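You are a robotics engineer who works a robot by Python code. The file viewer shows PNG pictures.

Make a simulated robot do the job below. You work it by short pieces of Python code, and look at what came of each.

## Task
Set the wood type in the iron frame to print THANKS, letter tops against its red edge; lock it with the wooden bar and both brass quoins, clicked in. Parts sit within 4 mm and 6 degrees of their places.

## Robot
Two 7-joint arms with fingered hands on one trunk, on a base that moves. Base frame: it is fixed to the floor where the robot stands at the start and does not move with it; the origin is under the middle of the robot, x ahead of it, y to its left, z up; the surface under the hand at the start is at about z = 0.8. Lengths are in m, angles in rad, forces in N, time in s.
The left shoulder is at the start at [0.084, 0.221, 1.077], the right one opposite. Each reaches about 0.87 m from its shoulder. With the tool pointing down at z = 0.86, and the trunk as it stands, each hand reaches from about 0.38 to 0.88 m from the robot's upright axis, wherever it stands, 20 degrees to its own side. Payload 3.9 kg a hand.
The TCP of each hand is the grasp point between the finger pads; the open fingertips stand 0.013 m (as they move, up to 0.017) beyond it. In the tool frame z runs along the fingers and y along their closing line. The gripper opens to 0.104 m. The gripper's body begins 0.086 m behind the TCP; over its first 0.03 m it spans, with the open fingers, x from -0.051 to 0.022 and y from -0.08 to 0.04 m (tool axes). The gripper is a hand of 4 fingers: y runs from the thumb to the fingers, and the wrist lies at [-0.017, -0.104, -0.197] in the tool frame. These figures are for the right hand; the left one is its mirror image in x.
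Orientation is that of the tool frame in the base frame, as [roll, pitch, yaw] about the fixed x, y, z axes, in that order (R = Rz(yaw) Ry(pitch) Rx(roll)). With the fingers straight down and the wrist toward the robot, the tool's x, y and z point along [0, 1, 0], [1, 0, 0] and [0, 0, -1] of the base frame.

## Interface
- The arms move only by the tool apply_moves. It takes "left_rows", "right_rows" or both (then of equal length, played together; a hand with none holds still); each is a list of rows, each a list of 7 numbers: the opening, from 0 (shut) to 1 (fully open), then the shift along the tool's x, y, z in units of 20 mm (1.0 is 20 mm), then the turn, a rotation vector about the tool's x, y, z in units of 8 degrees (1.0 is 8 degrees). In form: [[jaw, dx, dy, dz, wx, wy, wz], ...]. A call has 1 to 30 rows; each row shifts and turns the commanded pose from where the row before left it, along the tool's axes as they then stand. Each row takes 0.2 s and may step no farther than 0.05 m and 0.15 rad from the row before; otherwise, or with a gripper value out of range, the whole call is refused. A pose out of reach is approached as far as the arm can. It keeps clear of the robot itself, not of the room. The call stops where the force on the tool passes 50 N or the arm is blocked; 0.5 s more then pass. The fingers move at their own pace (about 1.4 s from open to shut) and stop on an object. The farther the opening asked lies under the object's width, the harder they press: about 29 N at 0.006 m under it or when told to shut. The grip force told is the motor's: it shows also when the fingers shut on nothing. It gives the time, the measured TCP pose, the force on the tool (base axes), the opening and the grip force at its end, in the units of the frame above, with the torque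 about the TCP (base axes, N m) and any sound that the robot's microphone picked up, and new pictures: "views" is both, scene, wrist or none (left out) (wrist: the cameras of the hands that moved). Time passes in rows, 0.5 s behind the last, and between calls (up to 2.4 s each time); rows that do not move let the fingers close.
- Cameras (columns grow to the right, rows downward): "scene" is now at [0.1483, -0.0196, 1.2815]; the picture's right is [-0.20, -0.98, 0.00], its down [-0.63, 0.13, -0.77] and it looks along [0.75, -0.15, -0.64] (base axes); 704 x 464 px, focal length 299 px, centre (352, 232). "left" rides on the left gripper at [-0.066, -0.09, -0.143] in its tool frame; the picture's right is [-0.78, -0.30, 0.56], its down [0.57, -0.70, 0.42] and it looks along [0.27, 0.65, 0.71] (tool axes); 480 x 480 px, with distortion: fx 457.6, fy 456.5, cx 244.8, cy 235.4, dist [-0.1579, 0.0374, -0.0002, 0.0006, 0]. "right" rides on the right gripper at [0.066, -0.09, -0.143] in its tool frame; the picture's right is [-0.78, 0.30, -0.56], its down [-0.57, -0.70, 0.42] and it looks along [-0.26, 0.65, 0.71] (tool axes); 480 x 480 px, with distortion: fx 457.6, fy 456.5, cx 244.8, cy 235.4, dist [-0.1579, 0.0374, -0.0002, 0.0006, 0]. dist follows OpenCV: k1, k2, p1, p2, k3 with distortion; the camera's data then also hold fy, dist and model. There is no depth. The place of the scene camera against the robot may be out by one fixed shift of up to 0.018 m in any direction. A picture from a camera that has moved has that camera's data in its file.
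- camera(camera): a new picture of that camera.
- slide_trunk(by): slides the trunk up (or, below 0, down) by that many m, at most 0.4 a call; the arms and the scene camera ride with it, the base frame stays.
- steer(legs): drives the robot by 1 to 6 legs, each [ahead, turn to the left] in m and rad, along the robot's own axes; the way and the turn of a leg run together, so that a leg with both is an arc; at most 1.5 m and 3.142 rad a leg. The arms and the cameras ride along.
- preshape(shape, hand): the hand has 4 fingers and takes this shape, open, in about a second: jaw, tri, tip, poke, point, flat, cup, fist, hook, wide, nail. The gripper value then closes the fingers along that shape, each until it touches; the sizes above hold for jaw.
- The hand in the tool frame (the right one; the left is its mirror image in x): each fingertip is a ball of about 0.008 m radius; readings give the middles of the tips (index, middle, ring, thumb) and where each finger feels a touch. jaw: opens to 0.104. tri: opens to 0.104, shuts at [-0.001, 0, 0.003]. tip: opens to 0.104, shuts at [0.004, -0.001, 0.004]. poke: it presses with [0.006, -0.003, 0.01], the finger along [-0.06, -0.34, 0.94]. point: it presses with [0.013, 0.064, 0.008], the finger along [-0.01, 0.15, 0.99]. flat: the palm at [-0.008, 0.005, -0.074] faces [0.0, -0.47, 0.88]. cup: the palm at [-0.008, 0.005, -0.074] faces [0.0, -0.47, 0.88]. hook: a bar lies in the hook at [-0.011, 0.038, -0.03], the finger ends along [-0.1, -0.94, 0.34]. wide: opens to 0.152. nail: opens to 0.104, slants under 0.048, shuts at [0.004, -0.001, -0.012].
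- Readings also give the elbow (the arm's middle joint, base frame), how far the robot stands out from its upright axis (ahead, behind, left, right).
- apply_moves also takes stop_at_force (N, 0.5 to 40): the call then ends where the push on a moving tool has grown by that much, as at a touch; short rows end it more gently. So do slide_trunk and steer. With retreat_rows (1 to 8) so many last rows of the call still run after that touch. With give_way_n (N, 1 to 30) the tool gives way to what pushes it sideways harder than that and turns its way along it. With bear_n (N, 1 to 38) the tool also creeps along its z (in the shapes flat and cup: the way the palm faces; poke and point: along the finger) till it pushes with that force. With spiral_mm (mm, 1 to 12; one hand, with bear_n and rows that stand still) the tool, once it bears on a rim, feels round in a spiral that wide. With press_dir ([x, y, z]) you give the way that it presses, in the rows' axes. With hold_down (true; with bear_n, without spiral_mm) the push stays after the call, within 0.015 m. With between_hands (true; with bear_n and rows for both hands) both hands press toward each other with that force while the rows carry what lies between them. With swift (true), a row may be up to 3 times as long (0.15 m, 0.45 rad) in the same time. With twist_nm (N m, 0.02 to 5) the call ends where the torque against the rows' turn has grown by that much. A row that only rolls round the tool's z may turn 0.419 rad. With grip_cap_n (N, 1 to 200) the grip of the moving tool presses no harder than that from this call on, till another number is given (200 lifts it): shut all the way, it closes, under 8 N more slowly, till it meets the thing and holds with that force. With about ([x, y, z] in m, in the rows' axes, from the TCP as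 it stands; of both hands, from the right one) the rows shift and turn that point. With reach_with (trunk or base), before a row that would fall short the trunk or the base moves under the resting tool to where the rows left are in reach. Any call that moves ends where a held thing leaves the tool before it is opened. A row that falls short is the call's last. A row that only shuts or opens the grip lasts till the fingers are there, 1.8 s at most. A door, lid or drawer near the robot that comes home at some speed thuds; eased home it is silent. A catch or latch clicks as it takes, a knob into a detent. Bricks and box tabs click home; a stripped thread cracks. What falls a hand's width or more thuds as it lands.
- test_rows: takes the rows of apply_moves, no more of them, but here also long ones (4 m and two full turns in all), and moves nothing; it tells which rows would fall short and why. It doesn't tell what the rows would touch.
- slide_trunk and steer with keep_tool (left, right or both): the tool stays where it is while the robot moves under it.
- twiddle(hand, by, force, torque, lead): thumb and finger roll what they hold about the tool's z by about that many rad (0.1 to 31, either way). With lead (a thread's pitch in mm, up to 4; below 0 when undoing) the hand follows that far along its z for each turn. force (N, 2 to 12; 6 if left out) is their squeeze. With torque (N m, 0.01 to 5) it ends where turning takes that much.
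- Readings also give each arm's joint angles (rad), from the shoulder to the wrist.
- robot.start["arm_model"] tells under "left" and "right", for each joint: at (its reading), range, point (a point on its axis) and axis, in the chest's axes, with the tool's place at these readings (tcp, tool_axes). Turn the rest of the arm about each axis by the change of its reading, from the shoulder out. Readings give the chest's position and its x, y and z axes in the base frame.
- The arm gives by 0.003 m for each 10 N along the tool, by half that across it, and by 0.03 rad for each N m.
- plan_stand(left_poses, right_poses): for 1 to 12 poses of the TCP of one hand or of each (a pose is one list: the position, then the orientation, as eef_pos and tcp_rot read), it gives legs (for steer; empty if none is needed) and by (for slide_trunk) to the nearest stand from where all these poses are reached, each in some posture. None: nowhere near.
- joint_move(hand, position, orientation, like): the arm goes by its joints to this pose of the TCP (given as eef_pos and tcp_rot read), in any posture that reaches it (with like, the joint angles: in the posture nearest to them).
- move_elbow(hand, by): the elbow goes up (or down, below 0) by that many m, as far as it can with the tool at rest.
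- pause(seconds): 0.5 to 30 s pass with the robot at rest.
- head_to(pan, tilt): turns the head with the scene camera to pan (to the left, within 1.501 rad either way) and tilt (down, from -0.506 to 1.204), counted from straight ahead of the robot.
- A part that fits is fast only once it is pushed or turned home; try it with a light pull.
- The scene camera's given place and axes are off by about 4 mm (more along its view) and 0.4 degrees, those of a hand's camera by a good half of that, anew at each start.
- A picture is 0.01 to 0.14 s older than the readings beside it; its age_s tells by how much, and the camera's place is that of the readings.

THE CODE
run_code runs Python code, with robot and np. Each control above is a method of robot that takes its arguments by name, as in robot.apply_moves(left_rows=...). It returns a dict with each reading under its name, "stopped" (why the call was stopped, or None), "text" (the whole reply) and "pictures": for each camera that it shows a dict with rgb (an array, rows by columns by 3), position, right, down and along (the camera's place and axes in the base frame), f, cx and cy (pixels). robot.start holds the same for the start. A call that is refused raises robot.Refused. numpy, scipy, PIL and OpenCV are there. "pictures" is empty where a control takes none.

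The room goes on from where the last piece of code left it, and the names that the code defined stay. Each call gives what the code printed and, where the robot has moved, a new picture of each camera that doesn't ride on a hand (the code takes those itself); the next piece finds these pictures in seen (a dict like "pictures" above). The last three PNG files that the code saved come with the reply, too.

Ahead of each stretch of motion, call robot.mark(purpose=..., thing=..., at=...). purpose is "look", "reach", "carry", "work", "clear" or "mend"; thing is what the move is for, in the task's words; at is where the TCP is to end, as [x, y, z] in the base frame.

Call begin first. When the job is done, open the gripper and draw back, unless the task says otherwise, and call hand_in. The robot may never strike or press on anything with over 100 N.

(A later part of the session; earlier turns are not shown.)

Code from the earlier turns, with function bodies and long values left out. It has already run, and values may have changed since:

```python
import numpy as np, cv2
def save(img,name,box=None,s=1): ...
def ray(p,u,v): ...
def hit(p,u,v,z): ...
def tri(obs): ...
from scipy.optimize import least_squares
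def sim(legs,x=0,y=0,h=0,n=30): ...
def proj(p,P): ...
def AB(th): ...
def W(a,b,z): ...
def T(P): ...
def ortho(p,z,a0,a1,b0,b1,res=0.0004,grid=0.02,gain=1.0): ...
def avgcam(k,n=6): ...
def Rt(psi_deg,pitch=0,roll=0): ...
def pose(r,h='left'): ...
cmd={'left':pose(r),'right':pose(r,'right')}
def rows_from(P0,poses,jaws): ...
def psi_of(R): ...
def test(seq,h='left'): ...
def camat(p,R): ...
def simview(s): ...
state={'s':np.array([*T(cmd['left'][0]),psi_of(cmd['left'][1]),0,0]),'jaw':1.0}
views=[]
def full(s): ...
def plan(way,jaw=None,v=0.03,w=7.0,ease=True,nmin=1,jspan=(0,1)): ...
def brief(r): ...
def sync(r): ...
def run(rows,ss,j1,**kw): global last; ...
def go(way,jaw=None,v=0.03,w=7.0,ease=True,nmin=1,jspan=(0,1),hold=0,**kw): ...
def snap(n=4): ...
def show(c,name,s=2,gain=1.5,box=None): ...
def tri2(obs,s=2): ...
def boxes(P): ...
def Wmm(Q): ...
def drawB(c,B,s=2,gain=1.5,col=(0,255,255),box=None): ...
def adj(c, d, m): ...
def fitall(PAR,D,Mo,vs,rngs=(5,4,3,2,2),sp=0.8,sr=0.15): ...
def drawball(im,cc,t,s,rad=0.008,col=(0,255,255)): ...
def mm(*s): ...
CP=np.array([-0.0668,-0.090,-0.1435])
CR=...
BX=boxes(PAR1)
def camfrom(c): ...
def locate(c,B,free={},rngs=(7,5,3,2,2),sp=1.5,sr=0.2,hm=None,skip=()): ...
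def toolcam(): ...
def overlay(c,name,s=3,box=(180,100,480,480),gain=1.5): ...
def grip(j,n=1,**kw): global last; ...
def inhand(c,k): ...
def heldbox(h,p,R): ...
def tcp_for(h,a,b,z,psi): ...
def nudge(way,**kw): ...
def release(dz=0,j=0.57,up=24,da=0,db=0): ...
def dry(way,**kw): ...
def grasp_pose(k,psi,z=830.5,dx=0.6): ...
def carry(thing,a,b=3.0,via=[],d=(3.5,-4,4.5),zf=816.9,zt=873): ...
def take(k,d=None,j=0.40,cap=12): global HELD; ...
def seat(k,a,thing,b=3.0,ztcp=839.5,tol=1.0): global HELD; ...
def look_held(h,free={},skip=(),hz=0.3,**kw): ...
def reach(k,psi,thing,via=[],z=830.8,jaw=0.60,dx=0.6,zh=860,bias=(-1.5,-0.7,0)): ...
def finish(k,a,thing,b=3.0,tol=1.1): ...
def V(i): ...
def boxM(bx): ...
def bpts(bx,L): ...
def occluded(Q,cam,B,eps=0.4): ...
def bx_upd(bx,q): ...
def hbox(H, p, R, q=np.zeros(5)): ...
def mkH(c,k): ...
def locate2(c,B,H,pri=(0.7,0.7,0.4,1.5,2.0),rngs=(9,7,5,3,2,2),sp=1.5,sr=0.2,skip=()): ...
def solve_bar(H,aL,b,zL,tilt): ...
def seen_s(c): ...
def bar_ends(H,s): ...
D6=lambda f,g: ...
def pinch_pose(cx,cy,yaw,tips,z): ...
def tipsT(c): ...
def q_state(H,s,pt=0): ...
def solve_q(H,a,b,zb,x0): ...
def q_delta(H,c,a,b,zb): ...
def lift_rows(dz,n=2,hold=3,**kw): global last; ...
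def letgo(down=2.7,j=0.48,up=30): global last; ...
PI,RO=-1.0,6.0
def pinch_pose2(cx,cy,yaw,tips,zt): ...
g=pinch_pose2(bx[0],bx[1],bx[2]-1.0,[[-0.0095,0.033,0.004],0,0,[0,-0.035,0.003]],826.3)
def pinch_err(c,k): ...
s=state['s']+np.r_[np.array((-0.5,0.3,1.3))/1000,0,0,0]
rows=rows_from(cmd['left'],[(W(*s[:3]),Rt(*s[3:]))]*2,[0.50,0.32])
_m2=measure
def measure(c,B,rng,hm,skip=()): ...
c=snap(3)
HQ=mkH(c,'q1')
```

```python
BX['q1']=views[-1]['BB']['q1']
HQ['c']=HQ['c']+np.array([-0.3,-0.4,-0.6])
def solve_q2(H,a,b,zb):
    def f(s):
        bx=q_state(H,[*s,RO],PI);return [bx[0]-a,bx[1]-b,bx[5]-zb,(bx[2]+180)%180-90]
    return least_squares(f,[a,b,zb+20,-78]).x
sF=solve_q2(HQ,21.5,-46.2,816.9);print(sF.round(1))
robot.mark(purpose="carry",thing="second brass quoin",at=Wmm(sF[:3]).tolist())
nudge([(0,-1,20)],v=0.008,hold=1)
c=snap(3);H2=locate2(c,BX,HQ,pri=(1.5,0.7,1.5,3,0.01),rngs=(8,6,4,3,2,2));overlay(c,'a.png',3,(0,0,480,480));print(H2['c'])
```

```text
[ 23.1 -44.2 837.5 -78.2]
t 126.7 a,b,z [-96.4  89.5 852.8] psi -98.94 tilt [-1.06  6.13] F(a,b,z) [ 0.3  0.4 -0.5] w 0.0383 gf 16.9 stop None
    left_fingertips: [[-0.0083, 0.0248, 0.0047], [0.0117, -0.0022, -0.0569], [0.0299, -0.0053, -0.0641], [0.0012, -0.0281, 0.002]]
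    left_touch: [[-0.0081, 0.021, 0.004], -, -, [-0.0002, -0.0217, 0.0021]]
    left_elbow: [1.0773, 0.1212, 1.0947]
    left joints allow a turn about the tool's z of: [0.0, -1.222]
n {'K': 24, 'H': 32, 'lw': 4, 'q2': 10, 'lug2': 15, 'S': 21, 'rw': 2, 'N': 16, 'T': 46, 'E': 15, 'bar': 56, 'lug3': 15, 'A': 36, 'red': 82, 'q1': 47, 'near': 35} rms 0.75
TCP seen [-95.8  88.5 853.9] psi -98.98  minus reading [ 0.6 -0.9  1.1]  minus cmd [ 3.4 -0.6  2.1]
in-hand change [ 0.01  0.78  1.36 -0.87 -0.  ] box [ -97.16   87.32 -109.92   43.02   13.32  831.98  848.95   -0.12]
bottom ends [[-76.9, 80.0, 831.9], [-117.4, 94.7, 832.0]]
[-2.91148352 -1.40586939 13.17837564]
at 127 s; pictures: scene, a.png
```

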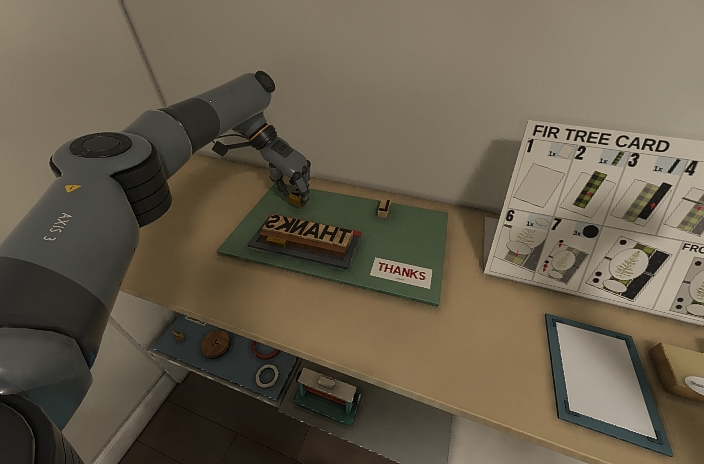

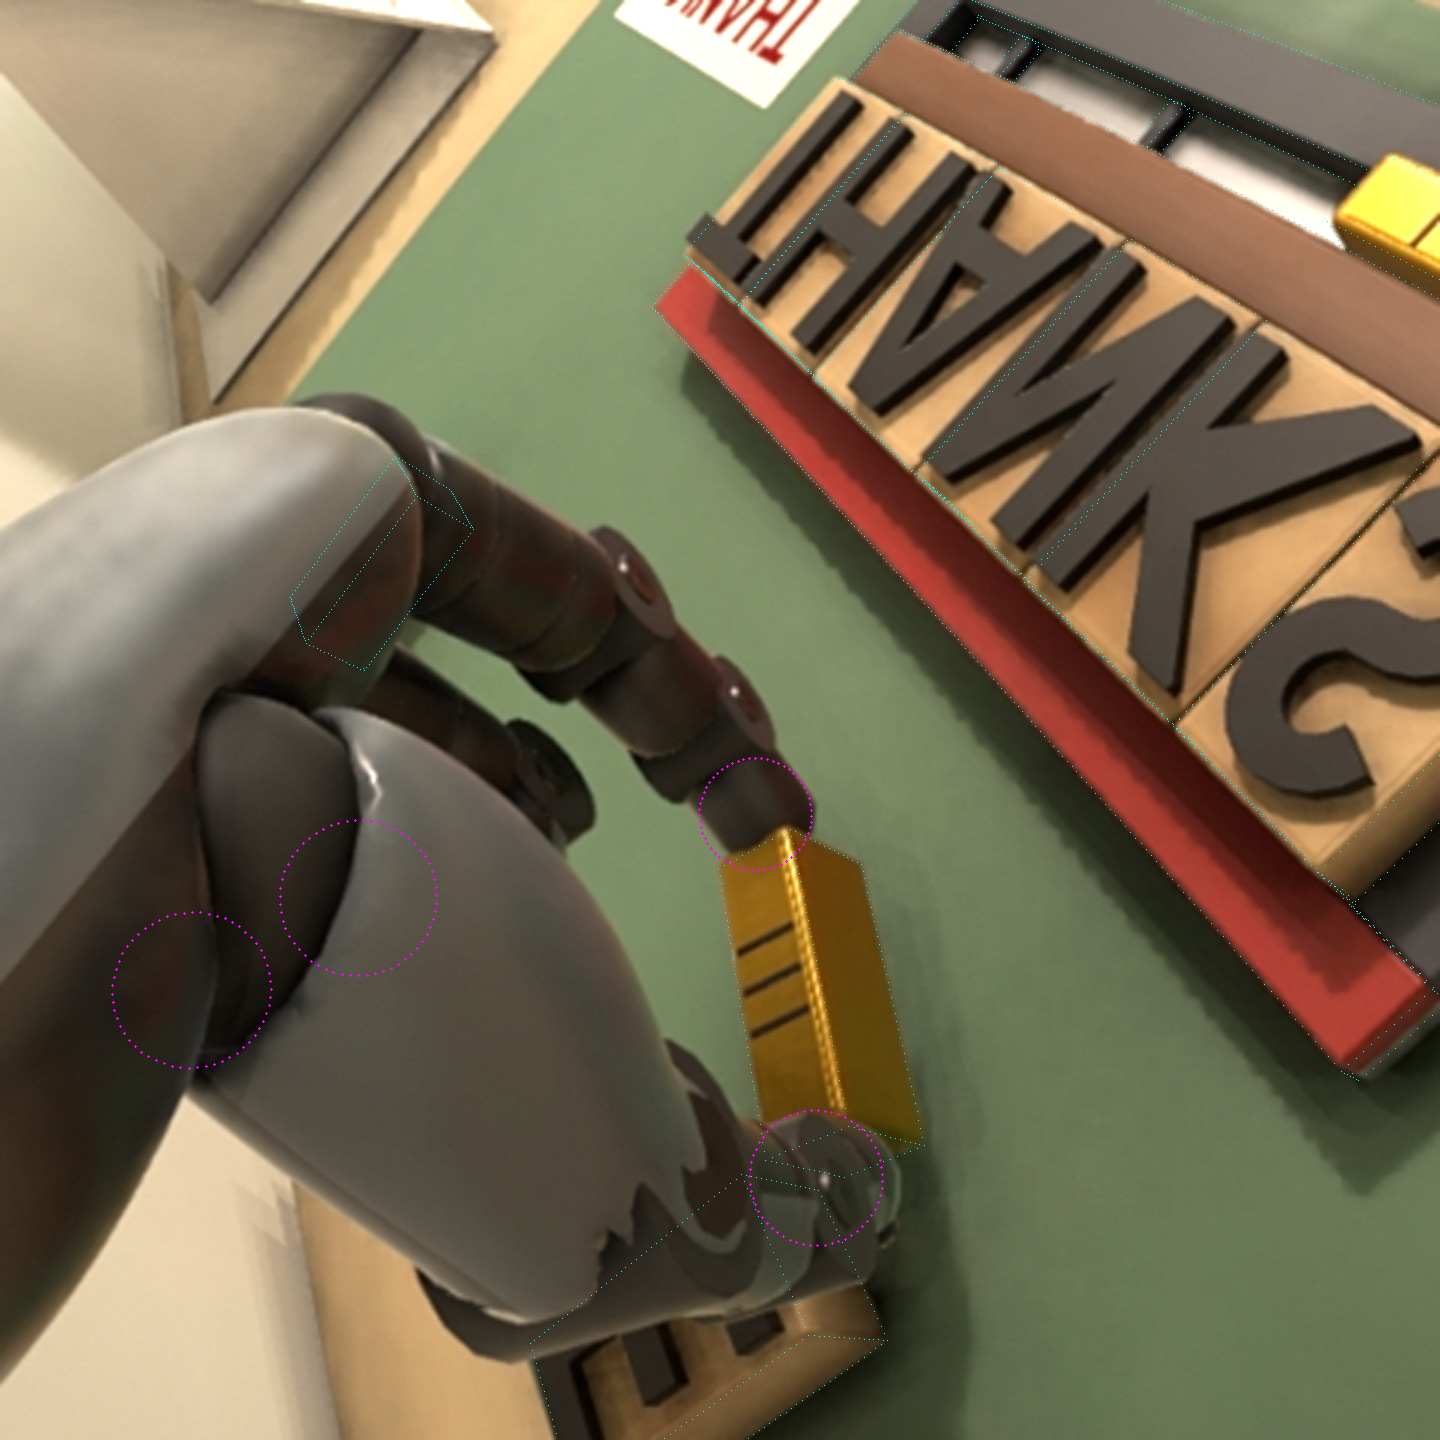

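```python
HQ=H2;HQ['c']=HQ['c']+np.array([-0.12,-0.2,-0.3])
sH=solve_q2(HQ,21.5-3.0,-50.5,828.5);print(sH.round(1))
way=[mm(-82,72,876,-96,PI,RO),mm(8,-40,877,-81,PI,RO),mm(sH[0],sH[1],864,sH[3],PI,RO),mm(*sH,PI,RO)]
rows,ss,j=plan(way,v=0.026,w=7);t=robot.test_rows(left_rows=rows)['text'].split('\n')[0];print(len(rows),t)
if t.startswith('every row'):
    run(rows+[[j,0,0,0,0,0,0]],ss,j)
    c=snap(3);H2=locate2(c,BX,HQ,pri=(1.5,0.7,0.5,3,0.01),rngs=(9,7,5,3,2,2),sp=2,sr=0.3);overlay(c,'a.png',3,(0,0,480,480),gain=1.8);print(H2['c'])
```

```text
[ 19.5 -48.6 850.1 -79.1]
10 every row is in reach
t 129.1 a,b,z [ 21.4 -48.7 850.4] psi -79.11 tilt [-1.    6.13] F(a,b,z) [-1.3 -0.5 -0.8] w 0.0382 gf 17.0 stop None
    left_fingertips: [[-0.0083, 0.0248, 0.0047], [0.0117, -0.0022, -0.0569], [0.03, -0.004, -0.0645], [-0.0008, -0.028, 0.0026]]
    left_touch: [[-0.0078, 0.0206, 0.0044], -, -, [-0.0013, -0.0229, 0.0029]]
    left_elbow: [1.0768, 0.2826, 1.1696]
    left joints allow a turn about the tool's z of: [2.793, -0.349]
n {'H': 1, 'lug2': 3, 'rw': 1, 'T': 8, 'bar': 21, 'lug3': 2, 'A': 5, 'red': 3, 'q1': 51, 'near': 29} rms 0.66
TCP seen [ 22.9 -48.3 850.5] psi -79.10  minus reading [1.4 0.5 0.1]  minus cmd [3.3 0.3 0.3]
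in-hand change [-0.65  0.4  -0.18 -2.85  0.  ] box [ 22.55 -50.74 -87.21  43.02  13.32 828.93 845.89   0.46]
bottom ends [[44.1, -49.7, 829.1], [1.1, -51.8, 828.8]]
[-3.7576827  -1.05523497 12.69905273]
at 129 s; pictures: scene, a.png
```

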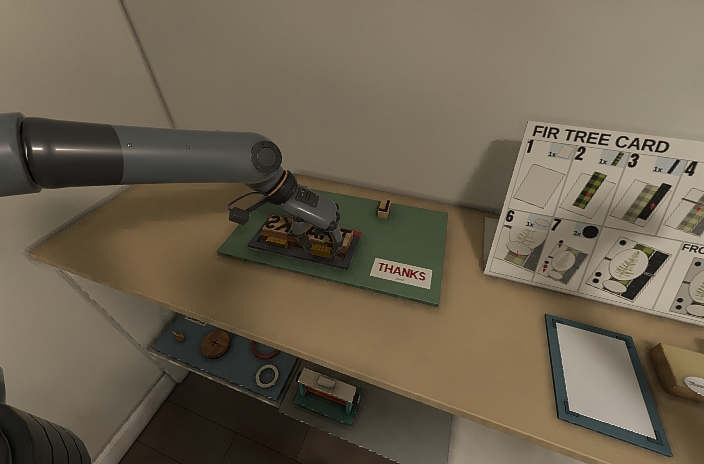

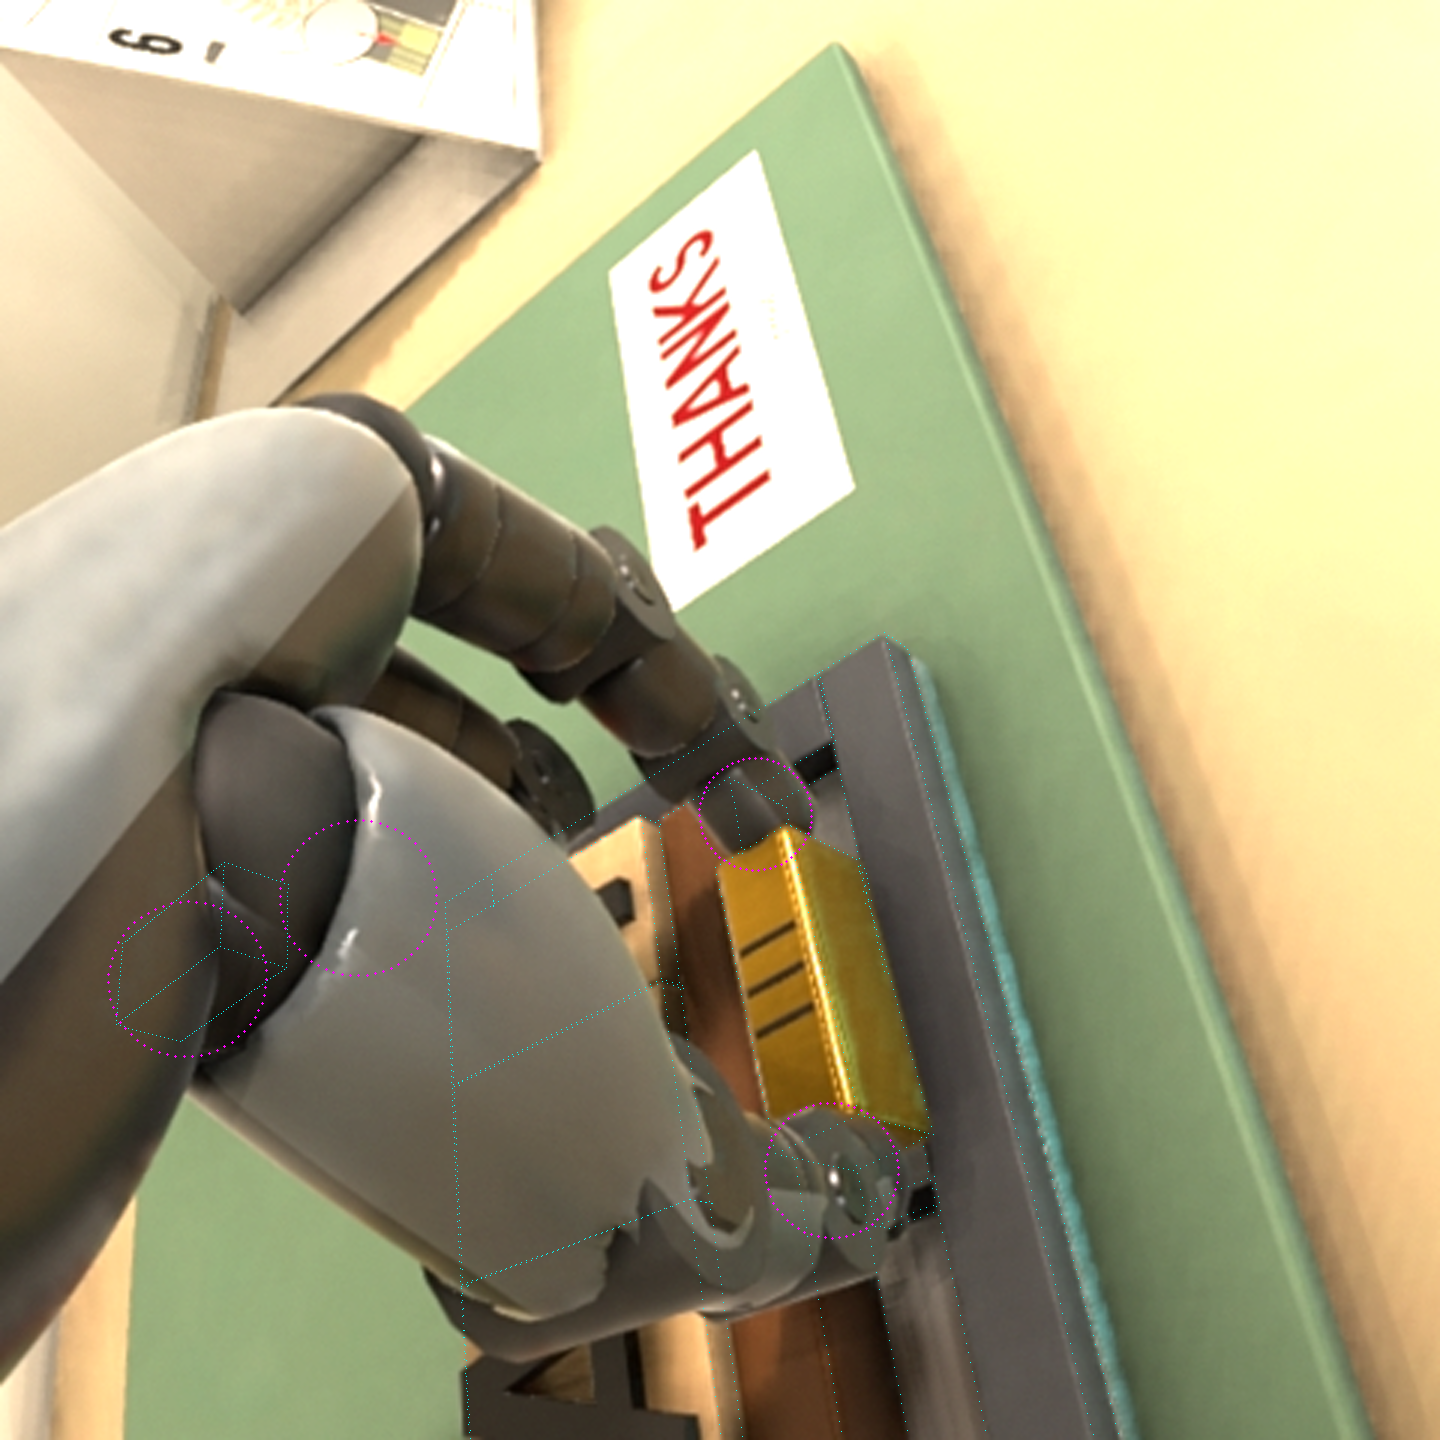

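```python
HQ=H2
d=q_delta(HQ,views[-1],21.1,-45.5,825.3);print(d.round(2))
nudge([tuple(d)],v=0.0022,ease=False,hold=2,stop_at_force=5)
c=snap(3);H2=locate2(c,BX,HQ,pri=(1,0.5,0.4,2,0.01),rngs=(6,4,3,2,2),sp=1.5,sr=0.25);overlay(c,'a.png',5,(180,190,400,480),gain=1.8);print(H2['c'])
```

```text
[-1.33  5.22 -3.63 -2.79]
t 130.3 a,b,z [ 19.4 -42.1 847.8] psi -81.86 tilt [-1.    6.07] F(a,b,z) [ 0.5 -1.  -0.2] w 0.0385 gf 17.7 stop None
    left_mean force: [0.28, 0.49, -0.66]
    left_fingertips: [[-0.0083, 0.0248, 0.0047], [0.0117, -0.0022, -0.0569], [0.03, -0.004, -0.0645], [-0.0008, -0.028, 0.0026]]
    left_touch: [[-0.0084, 0.0207, 0.0036], -, -, [-0.0015, -0.0232, 0.0032]]
    left_elbow: [1.0842, 0.2753, 1.1603]
    left joints allow a turn about the tool's z of: [2.618, -0.349]
n {'H': 2, 'lug2': 9, 'rw': 2, 'T': 8, 'bar': 22, 'lug3': 7, 'A': 2, 'red': 4, 'q1': 50, 'near': 39} rms 0.54
TCP seen [ 21.4 -42.2 847.9] psi -81.89  minus reading [ 2.  -0.1  0.1]  minus cmd [3.2 1.1 1.4]
in-hand change [ 0.11 -0.14 -0.08  0.63  0.  ] box [ 20.75 -44.63 -90.62  43.02  13.32 826.46 843.43   0.33]
bottom ends [[42.3, -44.9, 826.6], [-0.7, -44.4, 826.3]]
[-3.6377571  -1.23653443 12.61800703]
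at 130 s; pictures: scene, a.png
```

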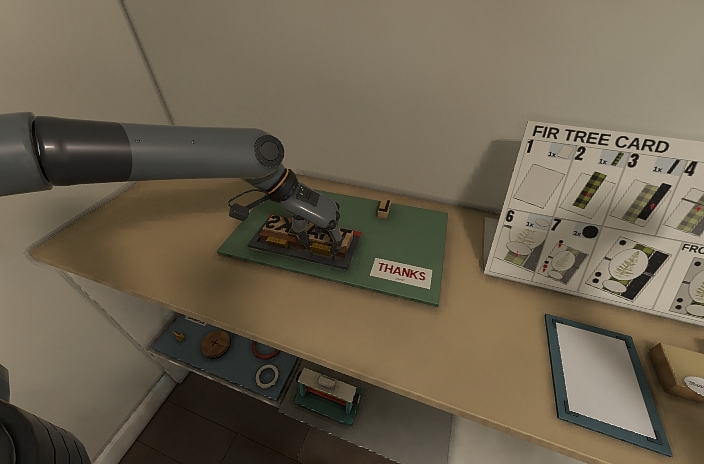

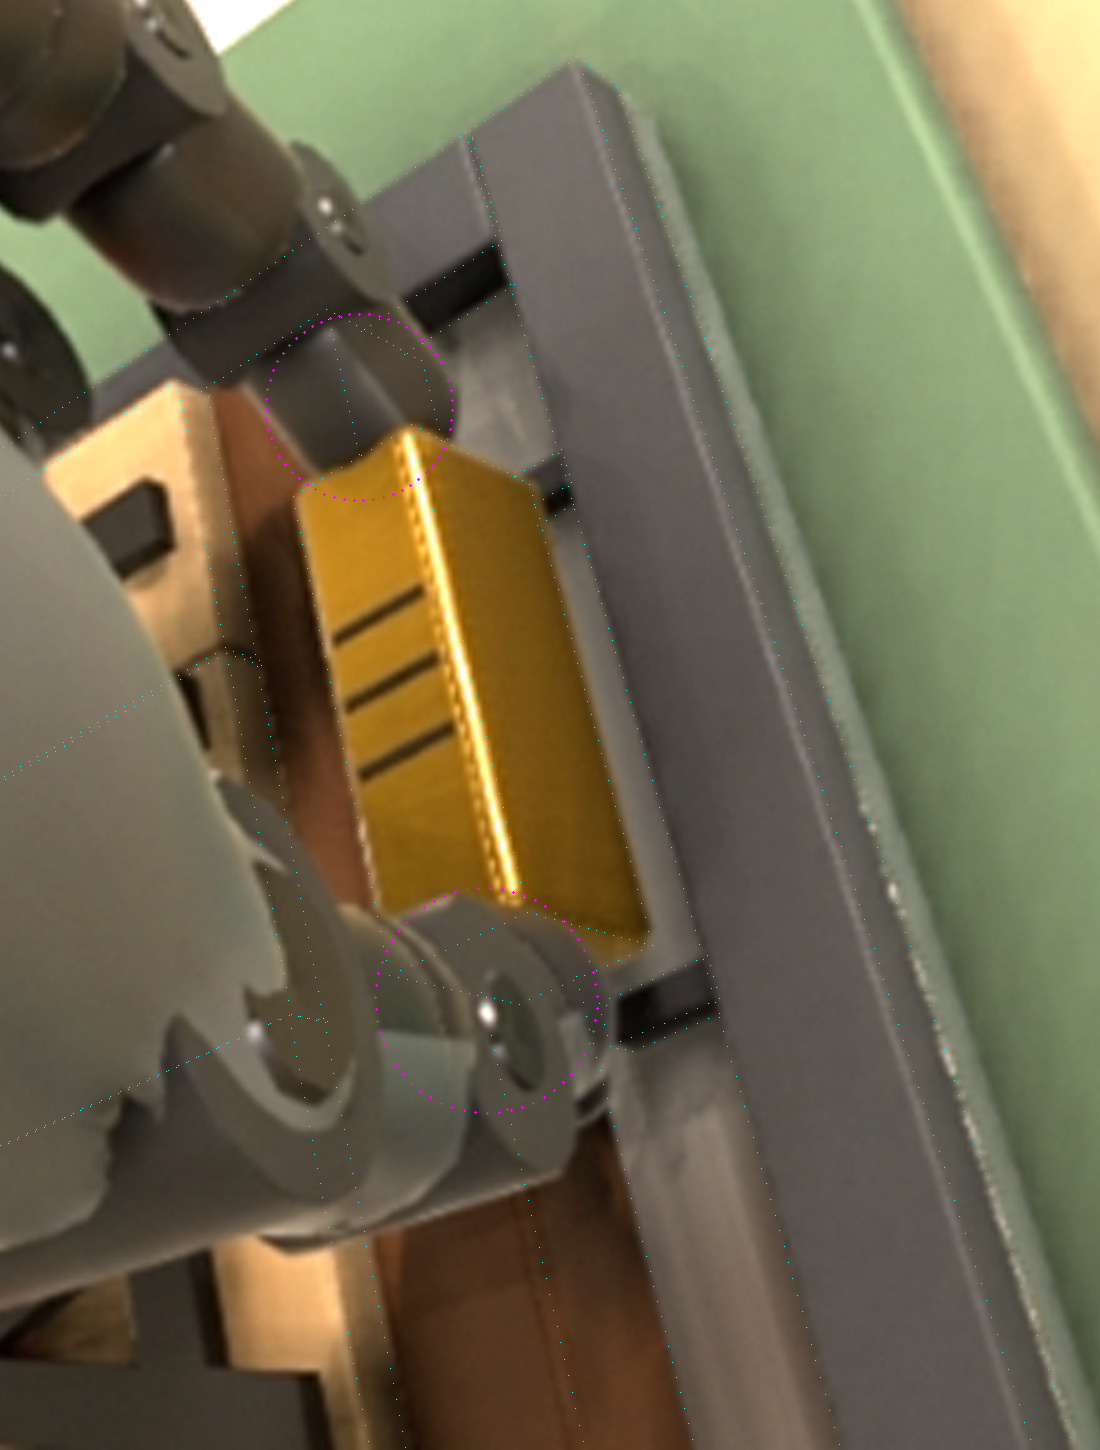

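```python
HQ=H2
robot.mark(purpose="work",thing="second brass quoin",at=W(0.022,-0.0433,0.8383).tolist())
nudge([(0.8,-1.1,-3.0,0.2),(0.8,-1.3,-9.3,0.2)],v=0.0025,ease=False,hold=2,stop_at_force=8)
c=snap(3);H2=locate2(c,BX,HQ,pri=(1,0.5,0.4,2,0.01),rngs=(6,4,3,2,2),sp=1.5,sr=0.25);overlay(c,'a.png',5,(180,190,400,480),gain=1.8);print(H2['c'])
```

```text
t 131.7 a,b,z [ 20.5 -44.  839.2] psi -81.76 tilt [-1.11  6.19] F(a,b,z) [-0.7  2.3  0.3] w 0.0385 gf 17.2 stop None
    left_mean force: [1.78, -1.24, 0.88]
    left_fingertips: [[-0.0083, 0.0248, 0.0047], [0.0117, -0.0022, -0.0569], [0.03, -0.004, -0.0645], [-0.0008, -0.028, 0.0026]]
    left_touch: [[-0.0074, 0.0206, 0.0041], -, -, [-0.0004, -0.023, 0.0028]]
    left_elbow: [1.0816, 0.274, 1.1618]
    left joints allow a turn about the tool's z of: [2.618, -0.349]
n {'rw': 1, 'bar': 11, 'lug3': 3, 'A': 5, 'red': 3, 'q1': 31, 'near': 37} rms 0.55
TCP seen [ 22.5 -44.  839.4] psi -81.82  minus reading [2.  0.  0.2]  minus cmd [3.5 0.7 2.1]
in-hand change [ 0.56 -0.3   0.02  0.18  0.  ] box [ 21.47 -45.84 -90.73  43.02  13.32 817.94 834.91   0.37]
bottom ends [[43.0, -46.1, 818.1], [0.0, -45.6, 817.8]]
[-3.07686298 -1.54788624 12.64231643]
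at 132 s; pictures: scene, a.png
```

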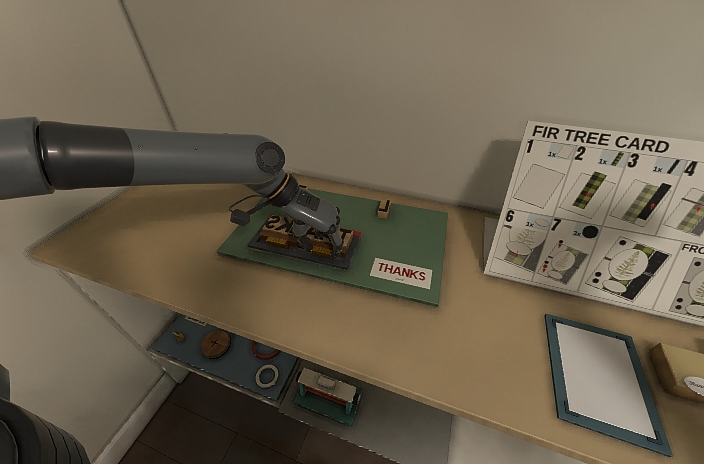

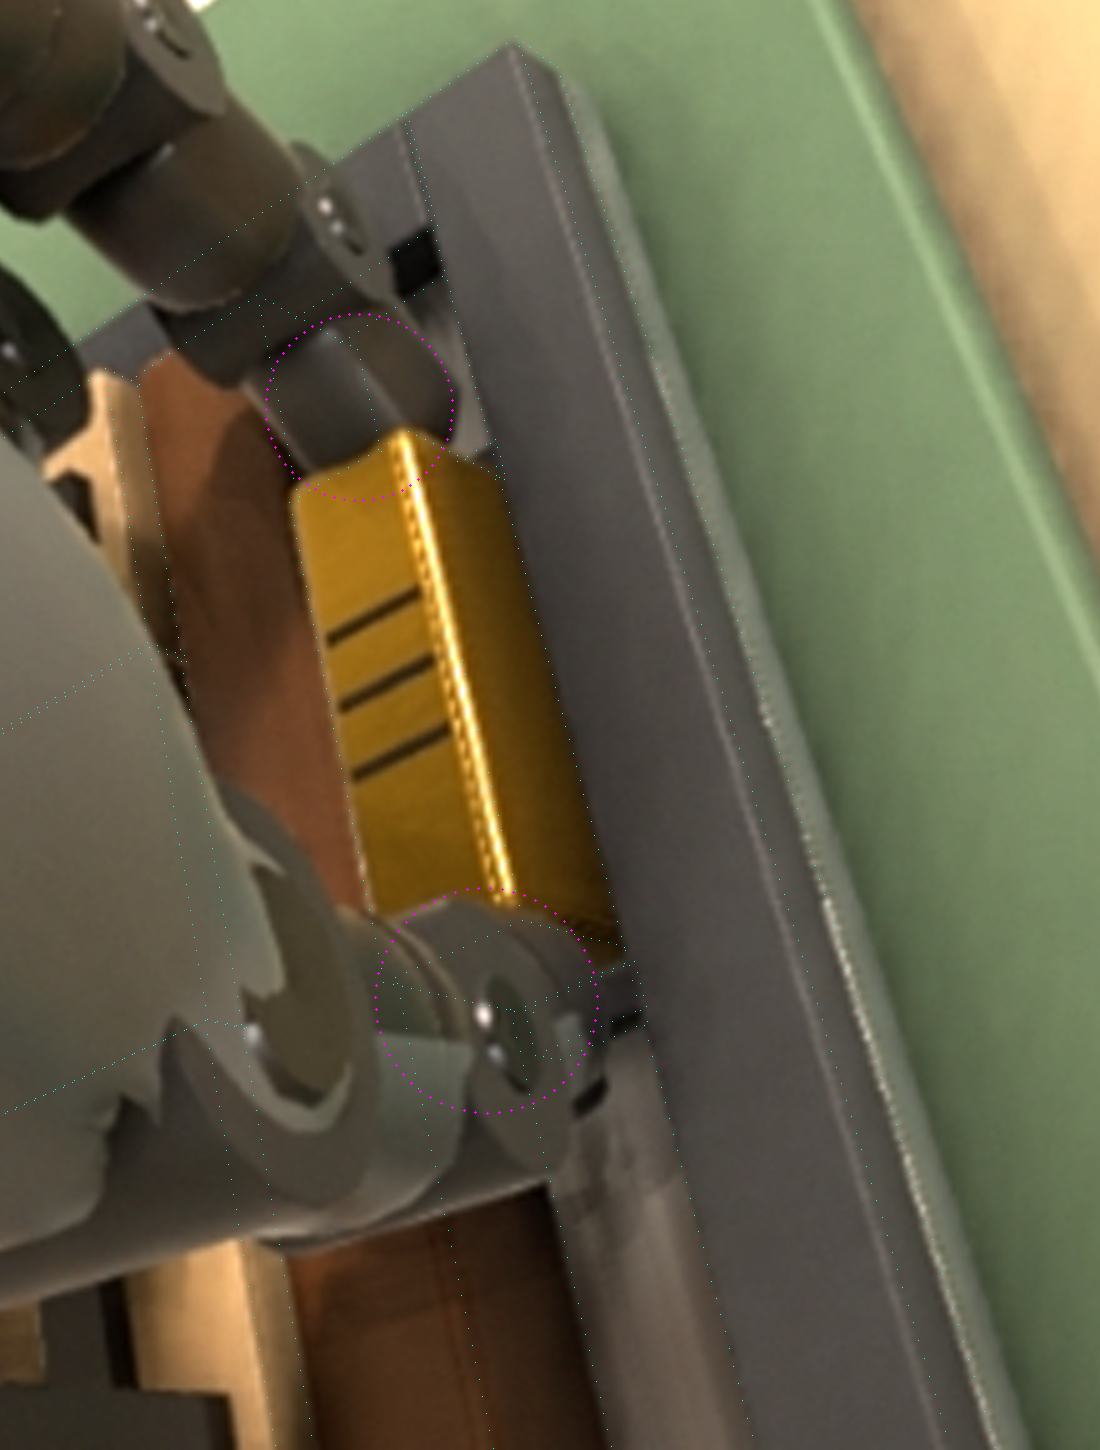

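```python
HQ=H2
dn=(cmd['left'][1].T@np.array([0,0,-1.]))
last=robot.apply_moves(left_rows=[[state['jaw'],0,0,0,0,0,0]]*6,bear_n=12,press_dir=[float(x) for x in dn]);brief(last);sync(last)
c=snap(3);H2=locate2(c,BX,HQ,pri=(1,0.5,0.6,2,0.01),rngs=(6,4,3,2,2),sp=1.5,sr=0.25);overlay(c,'a.png',5,(180,190,400,480),gain=1.8);print(H2['c'])
```

```text
t 133.1 a,b,z [ 21.1 -43.3 837.2] psi -81.69 tilt [-1.    6.48] F(a,b,z) [-1.5  1.8 12. ] w 0.0385 gf 18.1 stop None
    left_mean force: [1.95, -0.09, 8.66]
    left_fingertips: [[-0.0083, 0.0248, 0.0047], [0.0117, -0.0022, -0.0569], [0.03, -0.004, -0.0645], [0.0007, -0.0278, 0.0025]]
    left_touch: [[-0.0075, 0.0214, 0.0042], -, -, [0.0001, -0.023, 0.0034]]
    left_elbow: [1.08, 0.2739, 1.16]
    left joints allow a turn about the tool's z of: [2.618, -0.349]
    heard: snap
n {'bar': 22, 'lug3': 3, 'A': 6, 'red': 4, 'q1': 28, 'near': 32} rms 0.60
TCP seen [ 23.  -43.5 836.7] psi -81.73  minus reading [ 1.8 -0.2 -0.5]  minus cmd [ 1.8 -0.2 -0.5]
in-hand change [0.65 0.04 0.02 0.34 0.  ] box [ 21.86 -44.74 -90.98  43.02  13.32 815.29 832.26   0.15]
bottom ends [[43.4, -45.1, 815.4], [0.4, -44.4, 815.2]]
[-2.41883928 -1.52604966 12.66024517]
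at 133 s; pictures: scene, a.png
```

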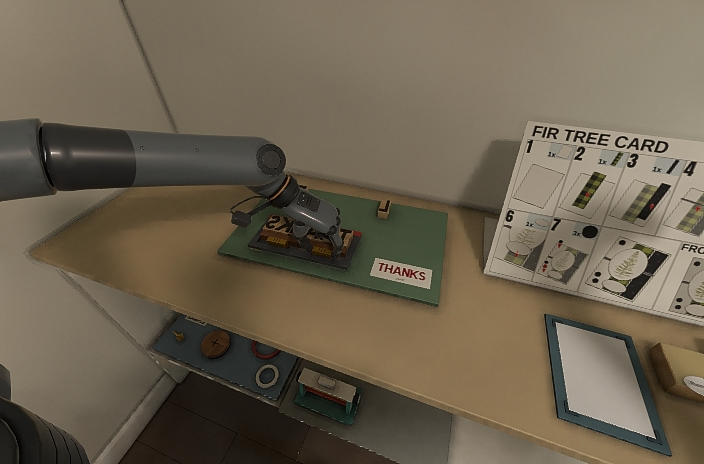

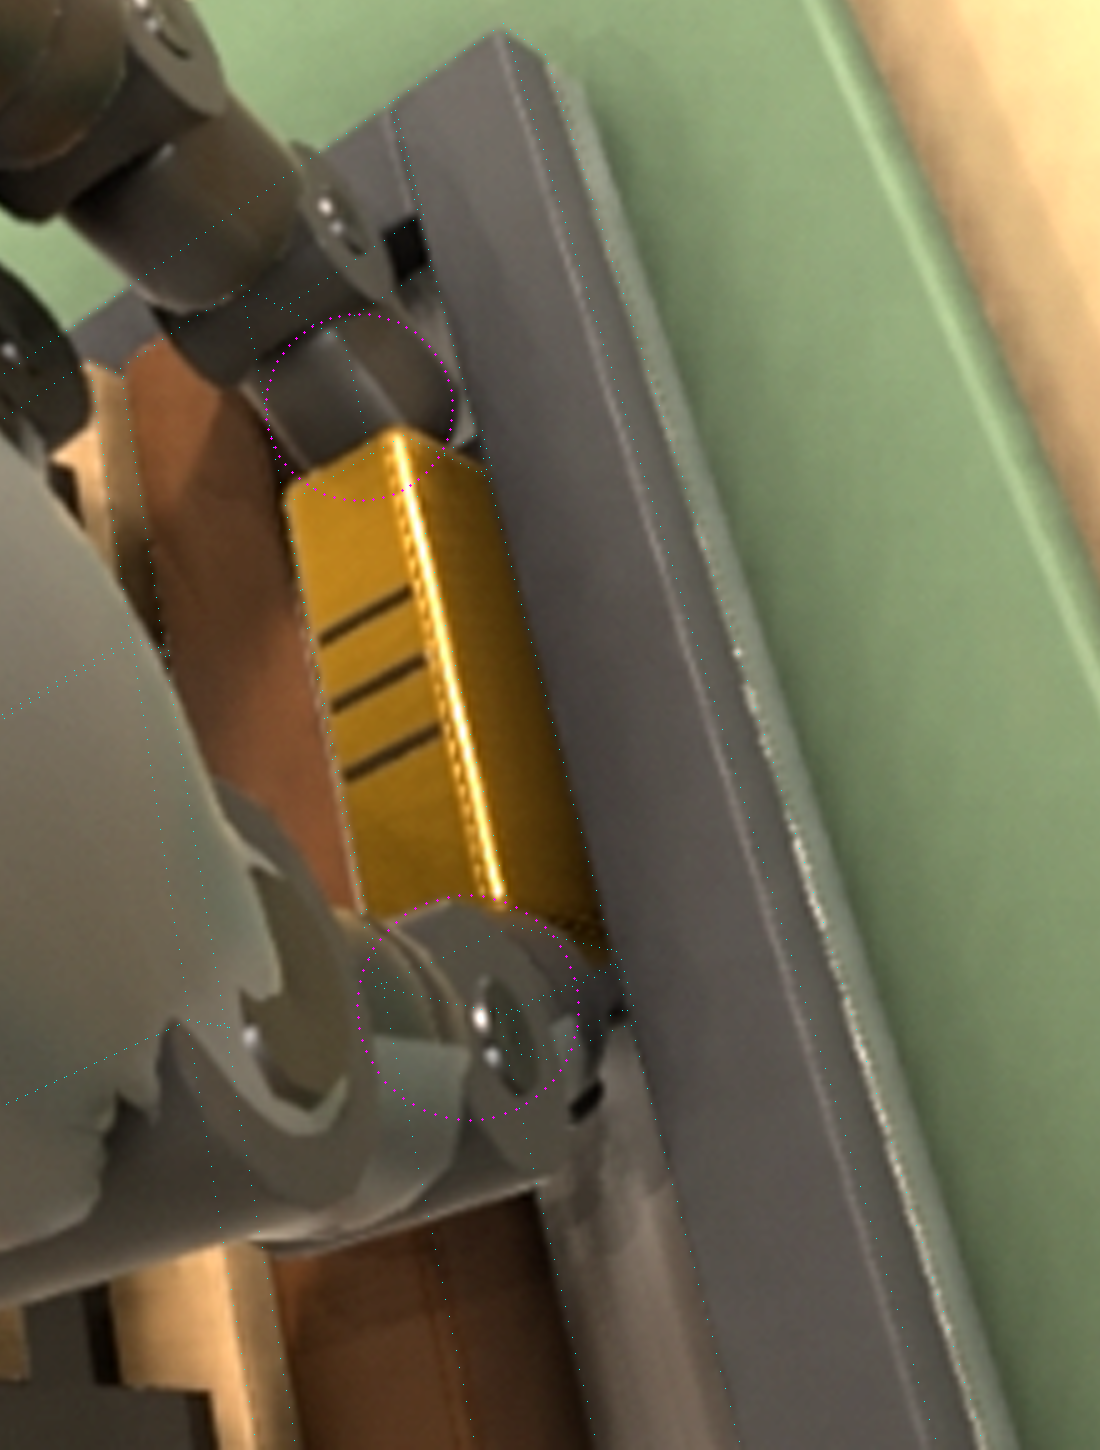

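```python
HQ=H2
def vrow(j,dz): return [j,*[float(x) for x in -dn*dz/20],0,0,0]
j=state['jaw'];last=robot.apply_moves(left_rows=[vrow(j,4.0),vrow(j,3.2),vrow(j,2.0)]+[vrow(j,0)]*3);brief(last);sync(last)
c=snap(3);H2=locate2(c,BX,HQ,pri=(1,0.5,0.6,2,0.01),rngs=(6,4,3,2,2),sp=1.5,sr=0.25);overlay(c,'a.png',5,(180,190,400,480),gain=1.8);print(H2['c'])
```

```text
t 134.4 a,b,z [ 19.5 -43.5 838.6] psi -81.75 tilt [-1.    6.42] F(a,b,z) [-0.2  1.7 -5.6] w 0.0382 gf 16.6 stop None
    left_mean force: [0.59, -0.85, -4.76]
    left_fingertips: [[-0.0083, 0.0248, 0.0047], [0.0117, -0.0022, -0.0569], [0.03, -0.004, -0.0645], [-0.0003, -0.0282, 0.0029]]
    left_touch: [[-0.0083, 0.0214, 0.0039], -, -, [-0.0007, -0.0217, 0.0027]]
    left_elbow: [1.0829, 0.2741, 1.159]
    left joints allow a turn about the tool's z of: [2.618, -0.349]
n {'lug2': 2, 'rw': 1, 'bar': 23, 'lug3': 4, 'A': 5, 'red': 3, 'q1': 29, 'near': 37} rms 0.60
TCP seen [ 22.1 -43.6 838.8] psi -81.75  minus reading [ 2.6 -0.2  0.2]  minus cmd [ 2.6 -0.2  0.2]
in-hand change [-0.93 -0.09  0.53  0.02 -0.  ] box [ 21.   -45.7  -91.01  43.02  13.32 816.8  833.77   0.23]
bottom ends [[42.5, -46.1, 816.9], [-0.5, -45.3, 816.7]]
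[-3.3516153  -1.62007236 13.18539434]
at 134 s; pictures: scene, a.png
```

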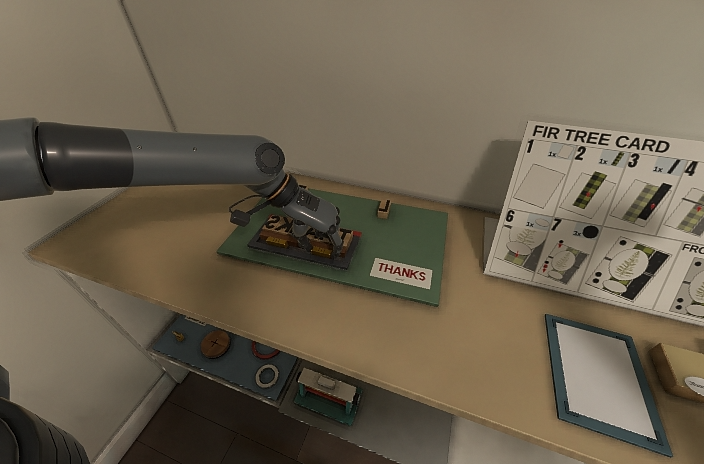

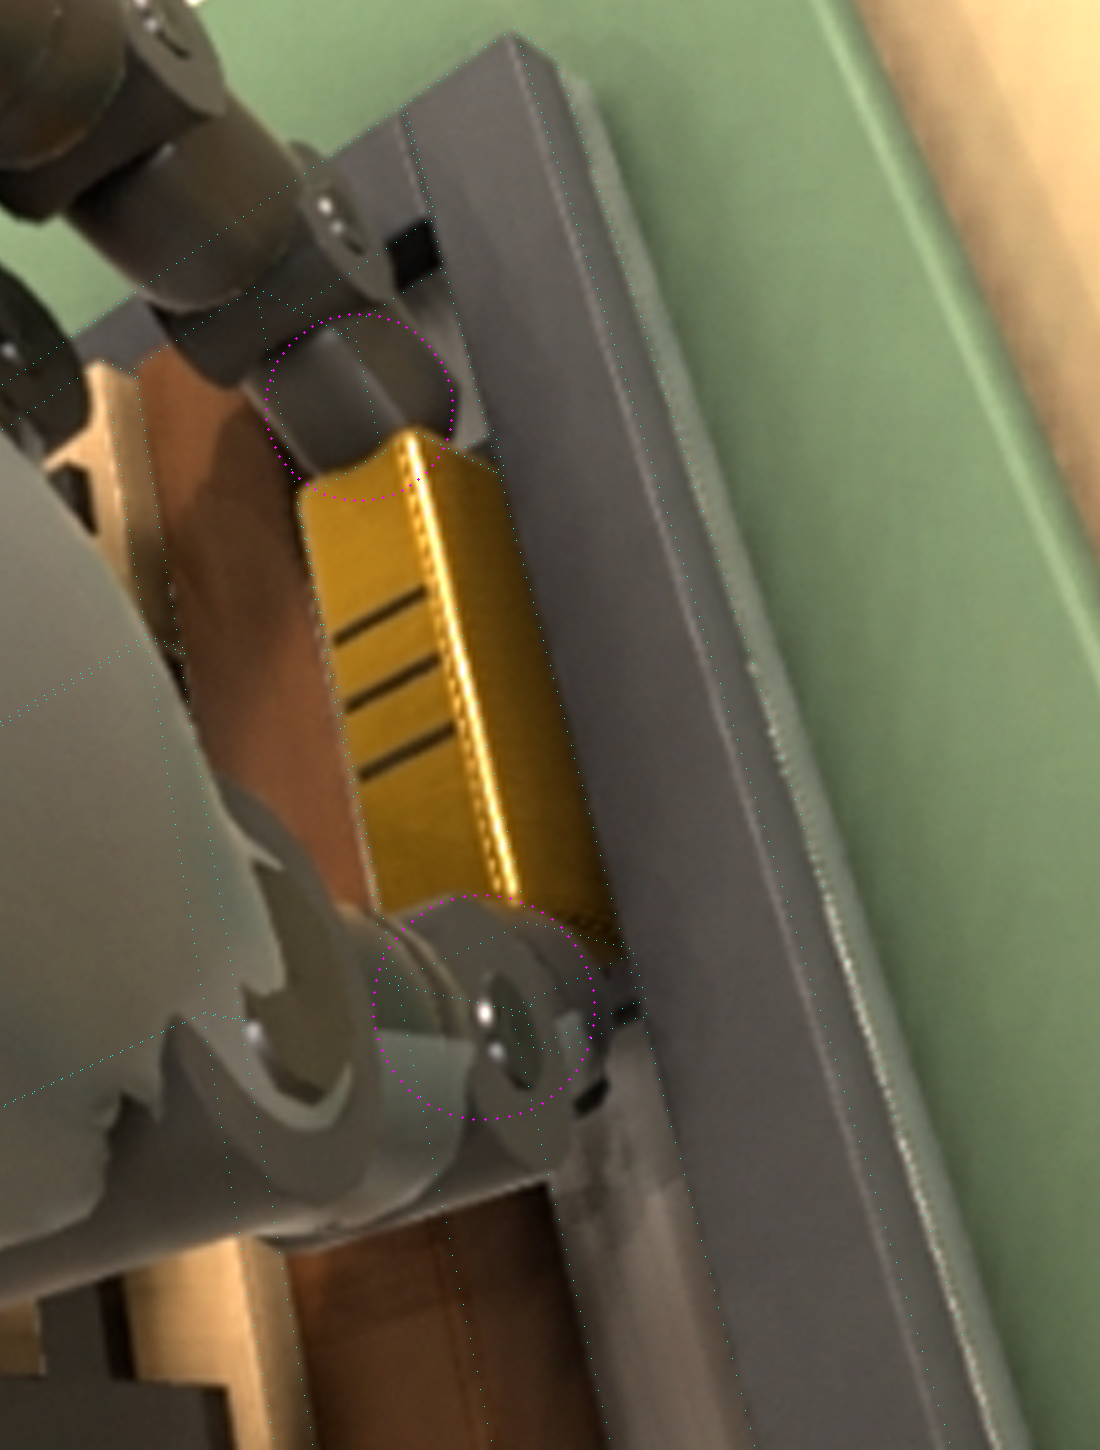

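```python
pend=W(mm(20,-43.5,870,0,0,0)[:3]) if True else None
print(pend)
robot.mark(purpose="clear", thing="second brass quoin", at=[float(x) for x in pend])
j0=state['jaw'];j=0.49
rows=[vrow(j0,-2.5),[j,0,0,0,0,0,0],[j,0,0,0,0,0,0],vrow(j,10.5),vrow(j,19.5)]
last=robot.apply_moves(left_rows=rows);state['jaw']=j;brief(last);sync(last)
c=snap(3)
save(c['rgb'],'rel2.png',(0,0,480,480),2)
print(state)
```

```text
Traceback (most recent call last):
  File "code81", line 1, in <module>
    pend=W(mm(20,-43.5,870,0,0,0)[:3]) if True else None
         ~^^^^^^^^^^^^^^^^^^^^^^^^^^^^
TypeError: W() missing 2 required positional arguments: 'b' and 'z'
at 134 s; pictures: none, as the robot has not moved
```

```python
pend=W(0.020,-0.0435,0.867)
print(pend)
robot.mark(purpose="clear", thing="second brass quoin", at=[float(x) for x in pend])
j0=state['jaw'];j=0.49
rows=[vrow(j0,-2.5),[j,0,0,0,0,0,0],[j,0,0,0,0,0,0],vrow(j,10.5),vrow(j,19.5)]
last=robot.apply_moves(left_rows=rows);state['jaw']=j;brief(last);sync(last)
c=snap(3)
print(state)
from PIL import Image
Image.fromarray(np.clip(c['rgb'],0,255).astype(np.uint8)).resize((960,960),Image.LANCZOS).save('rel2.png')
```

```text
[ 1.07718575 -0.12857128  0.867     ]
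t 136.6 a,b,z [ 22.7 -45.5 869.7] psi -81.69 tilt [-1.    6.48] F(a,b,z) [ 0.1 -0.6  0. ] w 0.0515 gf 0.1 stop None
    left_fingertips: [[-0.0104, 0.0332, 0.0037], [0.0115, -0.0029, -0.0457], [0.0298, -0.0074, -0.0546], [0.0004, -0.0338, 0.0026]]
    left_elbow: [1.0787, 0.2844, 1.1688]
    left joints allow a turn about the tool's z of: [2.618, -0.349]
{'s': array([  0.02272211,  -0.04551742,   0.8697    , -81.69119202,
        -1.        ,   6.        ]), 'jaw': 0.49}
at 137 s; pictures: scene, rel2.png
```

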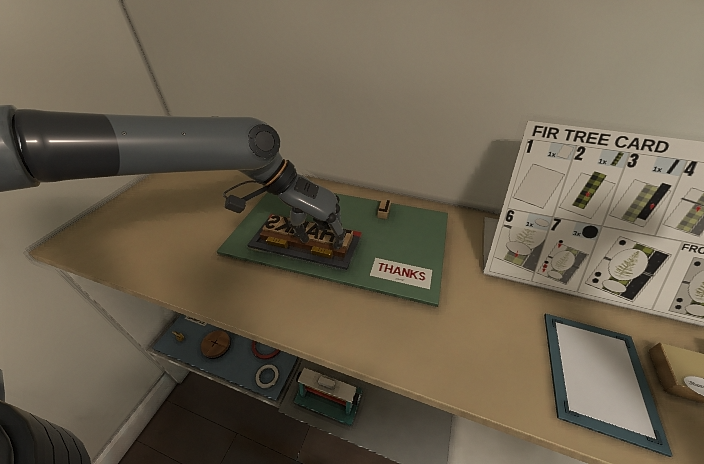

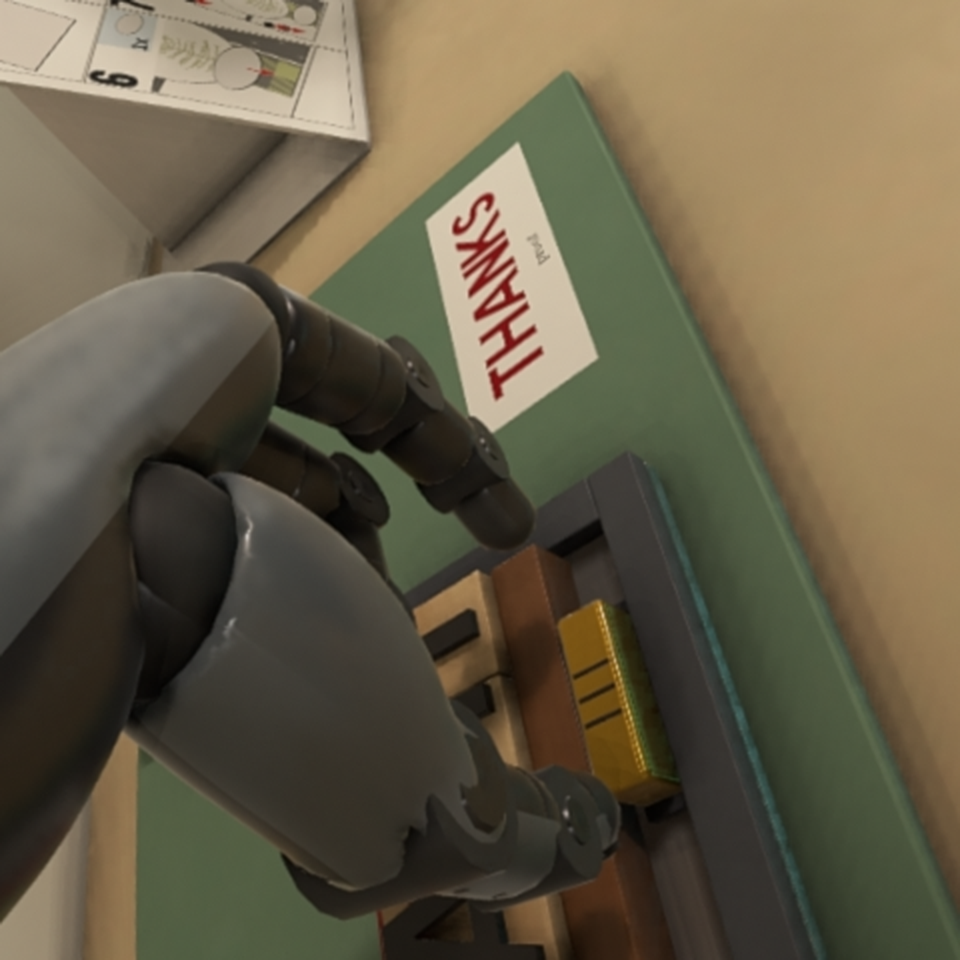

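```python
sc=seen['scene']
def ray(c,u,v,z):
    d=np.array(c['along'])+np.array(c['right'])*(u-c['cx'])/c['f']+np.array(c['down'])*(v-c['cy'])/c['f']
    p=np.array(c['position']);return p+d*(z-p[2])/d[2]
for u,v in ((138,176),(27,256),(170,171)):
    p=ray(sc,u,v,0.805);print(p.round(3),(T(p)*1000).round(0))
print('elbow',(T(np.array(last['left_elbow']))*1000).round(0),'robot',(T(np.array([0.579,0.158,0]))*1000).round(0))
way=[mm(10,-47,900,-80,-1,5),mm(-120,-60,990,-65,0,0)]
dry(way,jaw=1.0)
for cand in [(-120,-60,990,-65),(-150,-20,990,-65),(-150,0,1000,-70),(-130,-10,1000,-70)]:
    s=mm(*cand,0,0);p=W(*s[:3]);R=Rt(*s[3:])
    M=R@CR;cc=dict(c);cc.update(position=p+R@CP,right=M[:,0],down=M[:,1],along=M[:,2])
    pts=np.array([[-140,40,830],[80,40,830],[80,-65,830],[-140,-65,830]],float)
    print(cand,proj(cc,Wmm(pts)).round(0).tolist())
```

```text
[1.655 0.147 0.805] [-603.  103.  805.]
[1.44  0.385 0.805] [-584. -217.  805.]
[1.632 0.065 0.805] [-534.  152.  805.]
elbow [-240. -365. 1169.] robot [ 229. -579.    0.]
8 every row is in reach
(-120, -60, 990, -65) [[253.0, 424.0], [264.0, 183.0], [369.0, 149.0], [390.0, 421.0]]
(-150, -20, 990, -65) [[301.0, 382.0], [301.0, 146.0], [409.0, 108.0], [448.0, 369.0]]
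(-150, 0, 1000, -70) [[331.0, 387.0], [306.0, 155.0], [412.0, 111.0], [480.0, 360.0]]
(-130, -10, 1000, -70) [[320.0, 417.0], [299.0, 175.0], [406.0, 132.0], [471.0, 394.0]]
at 137 s; pictures: scene
```

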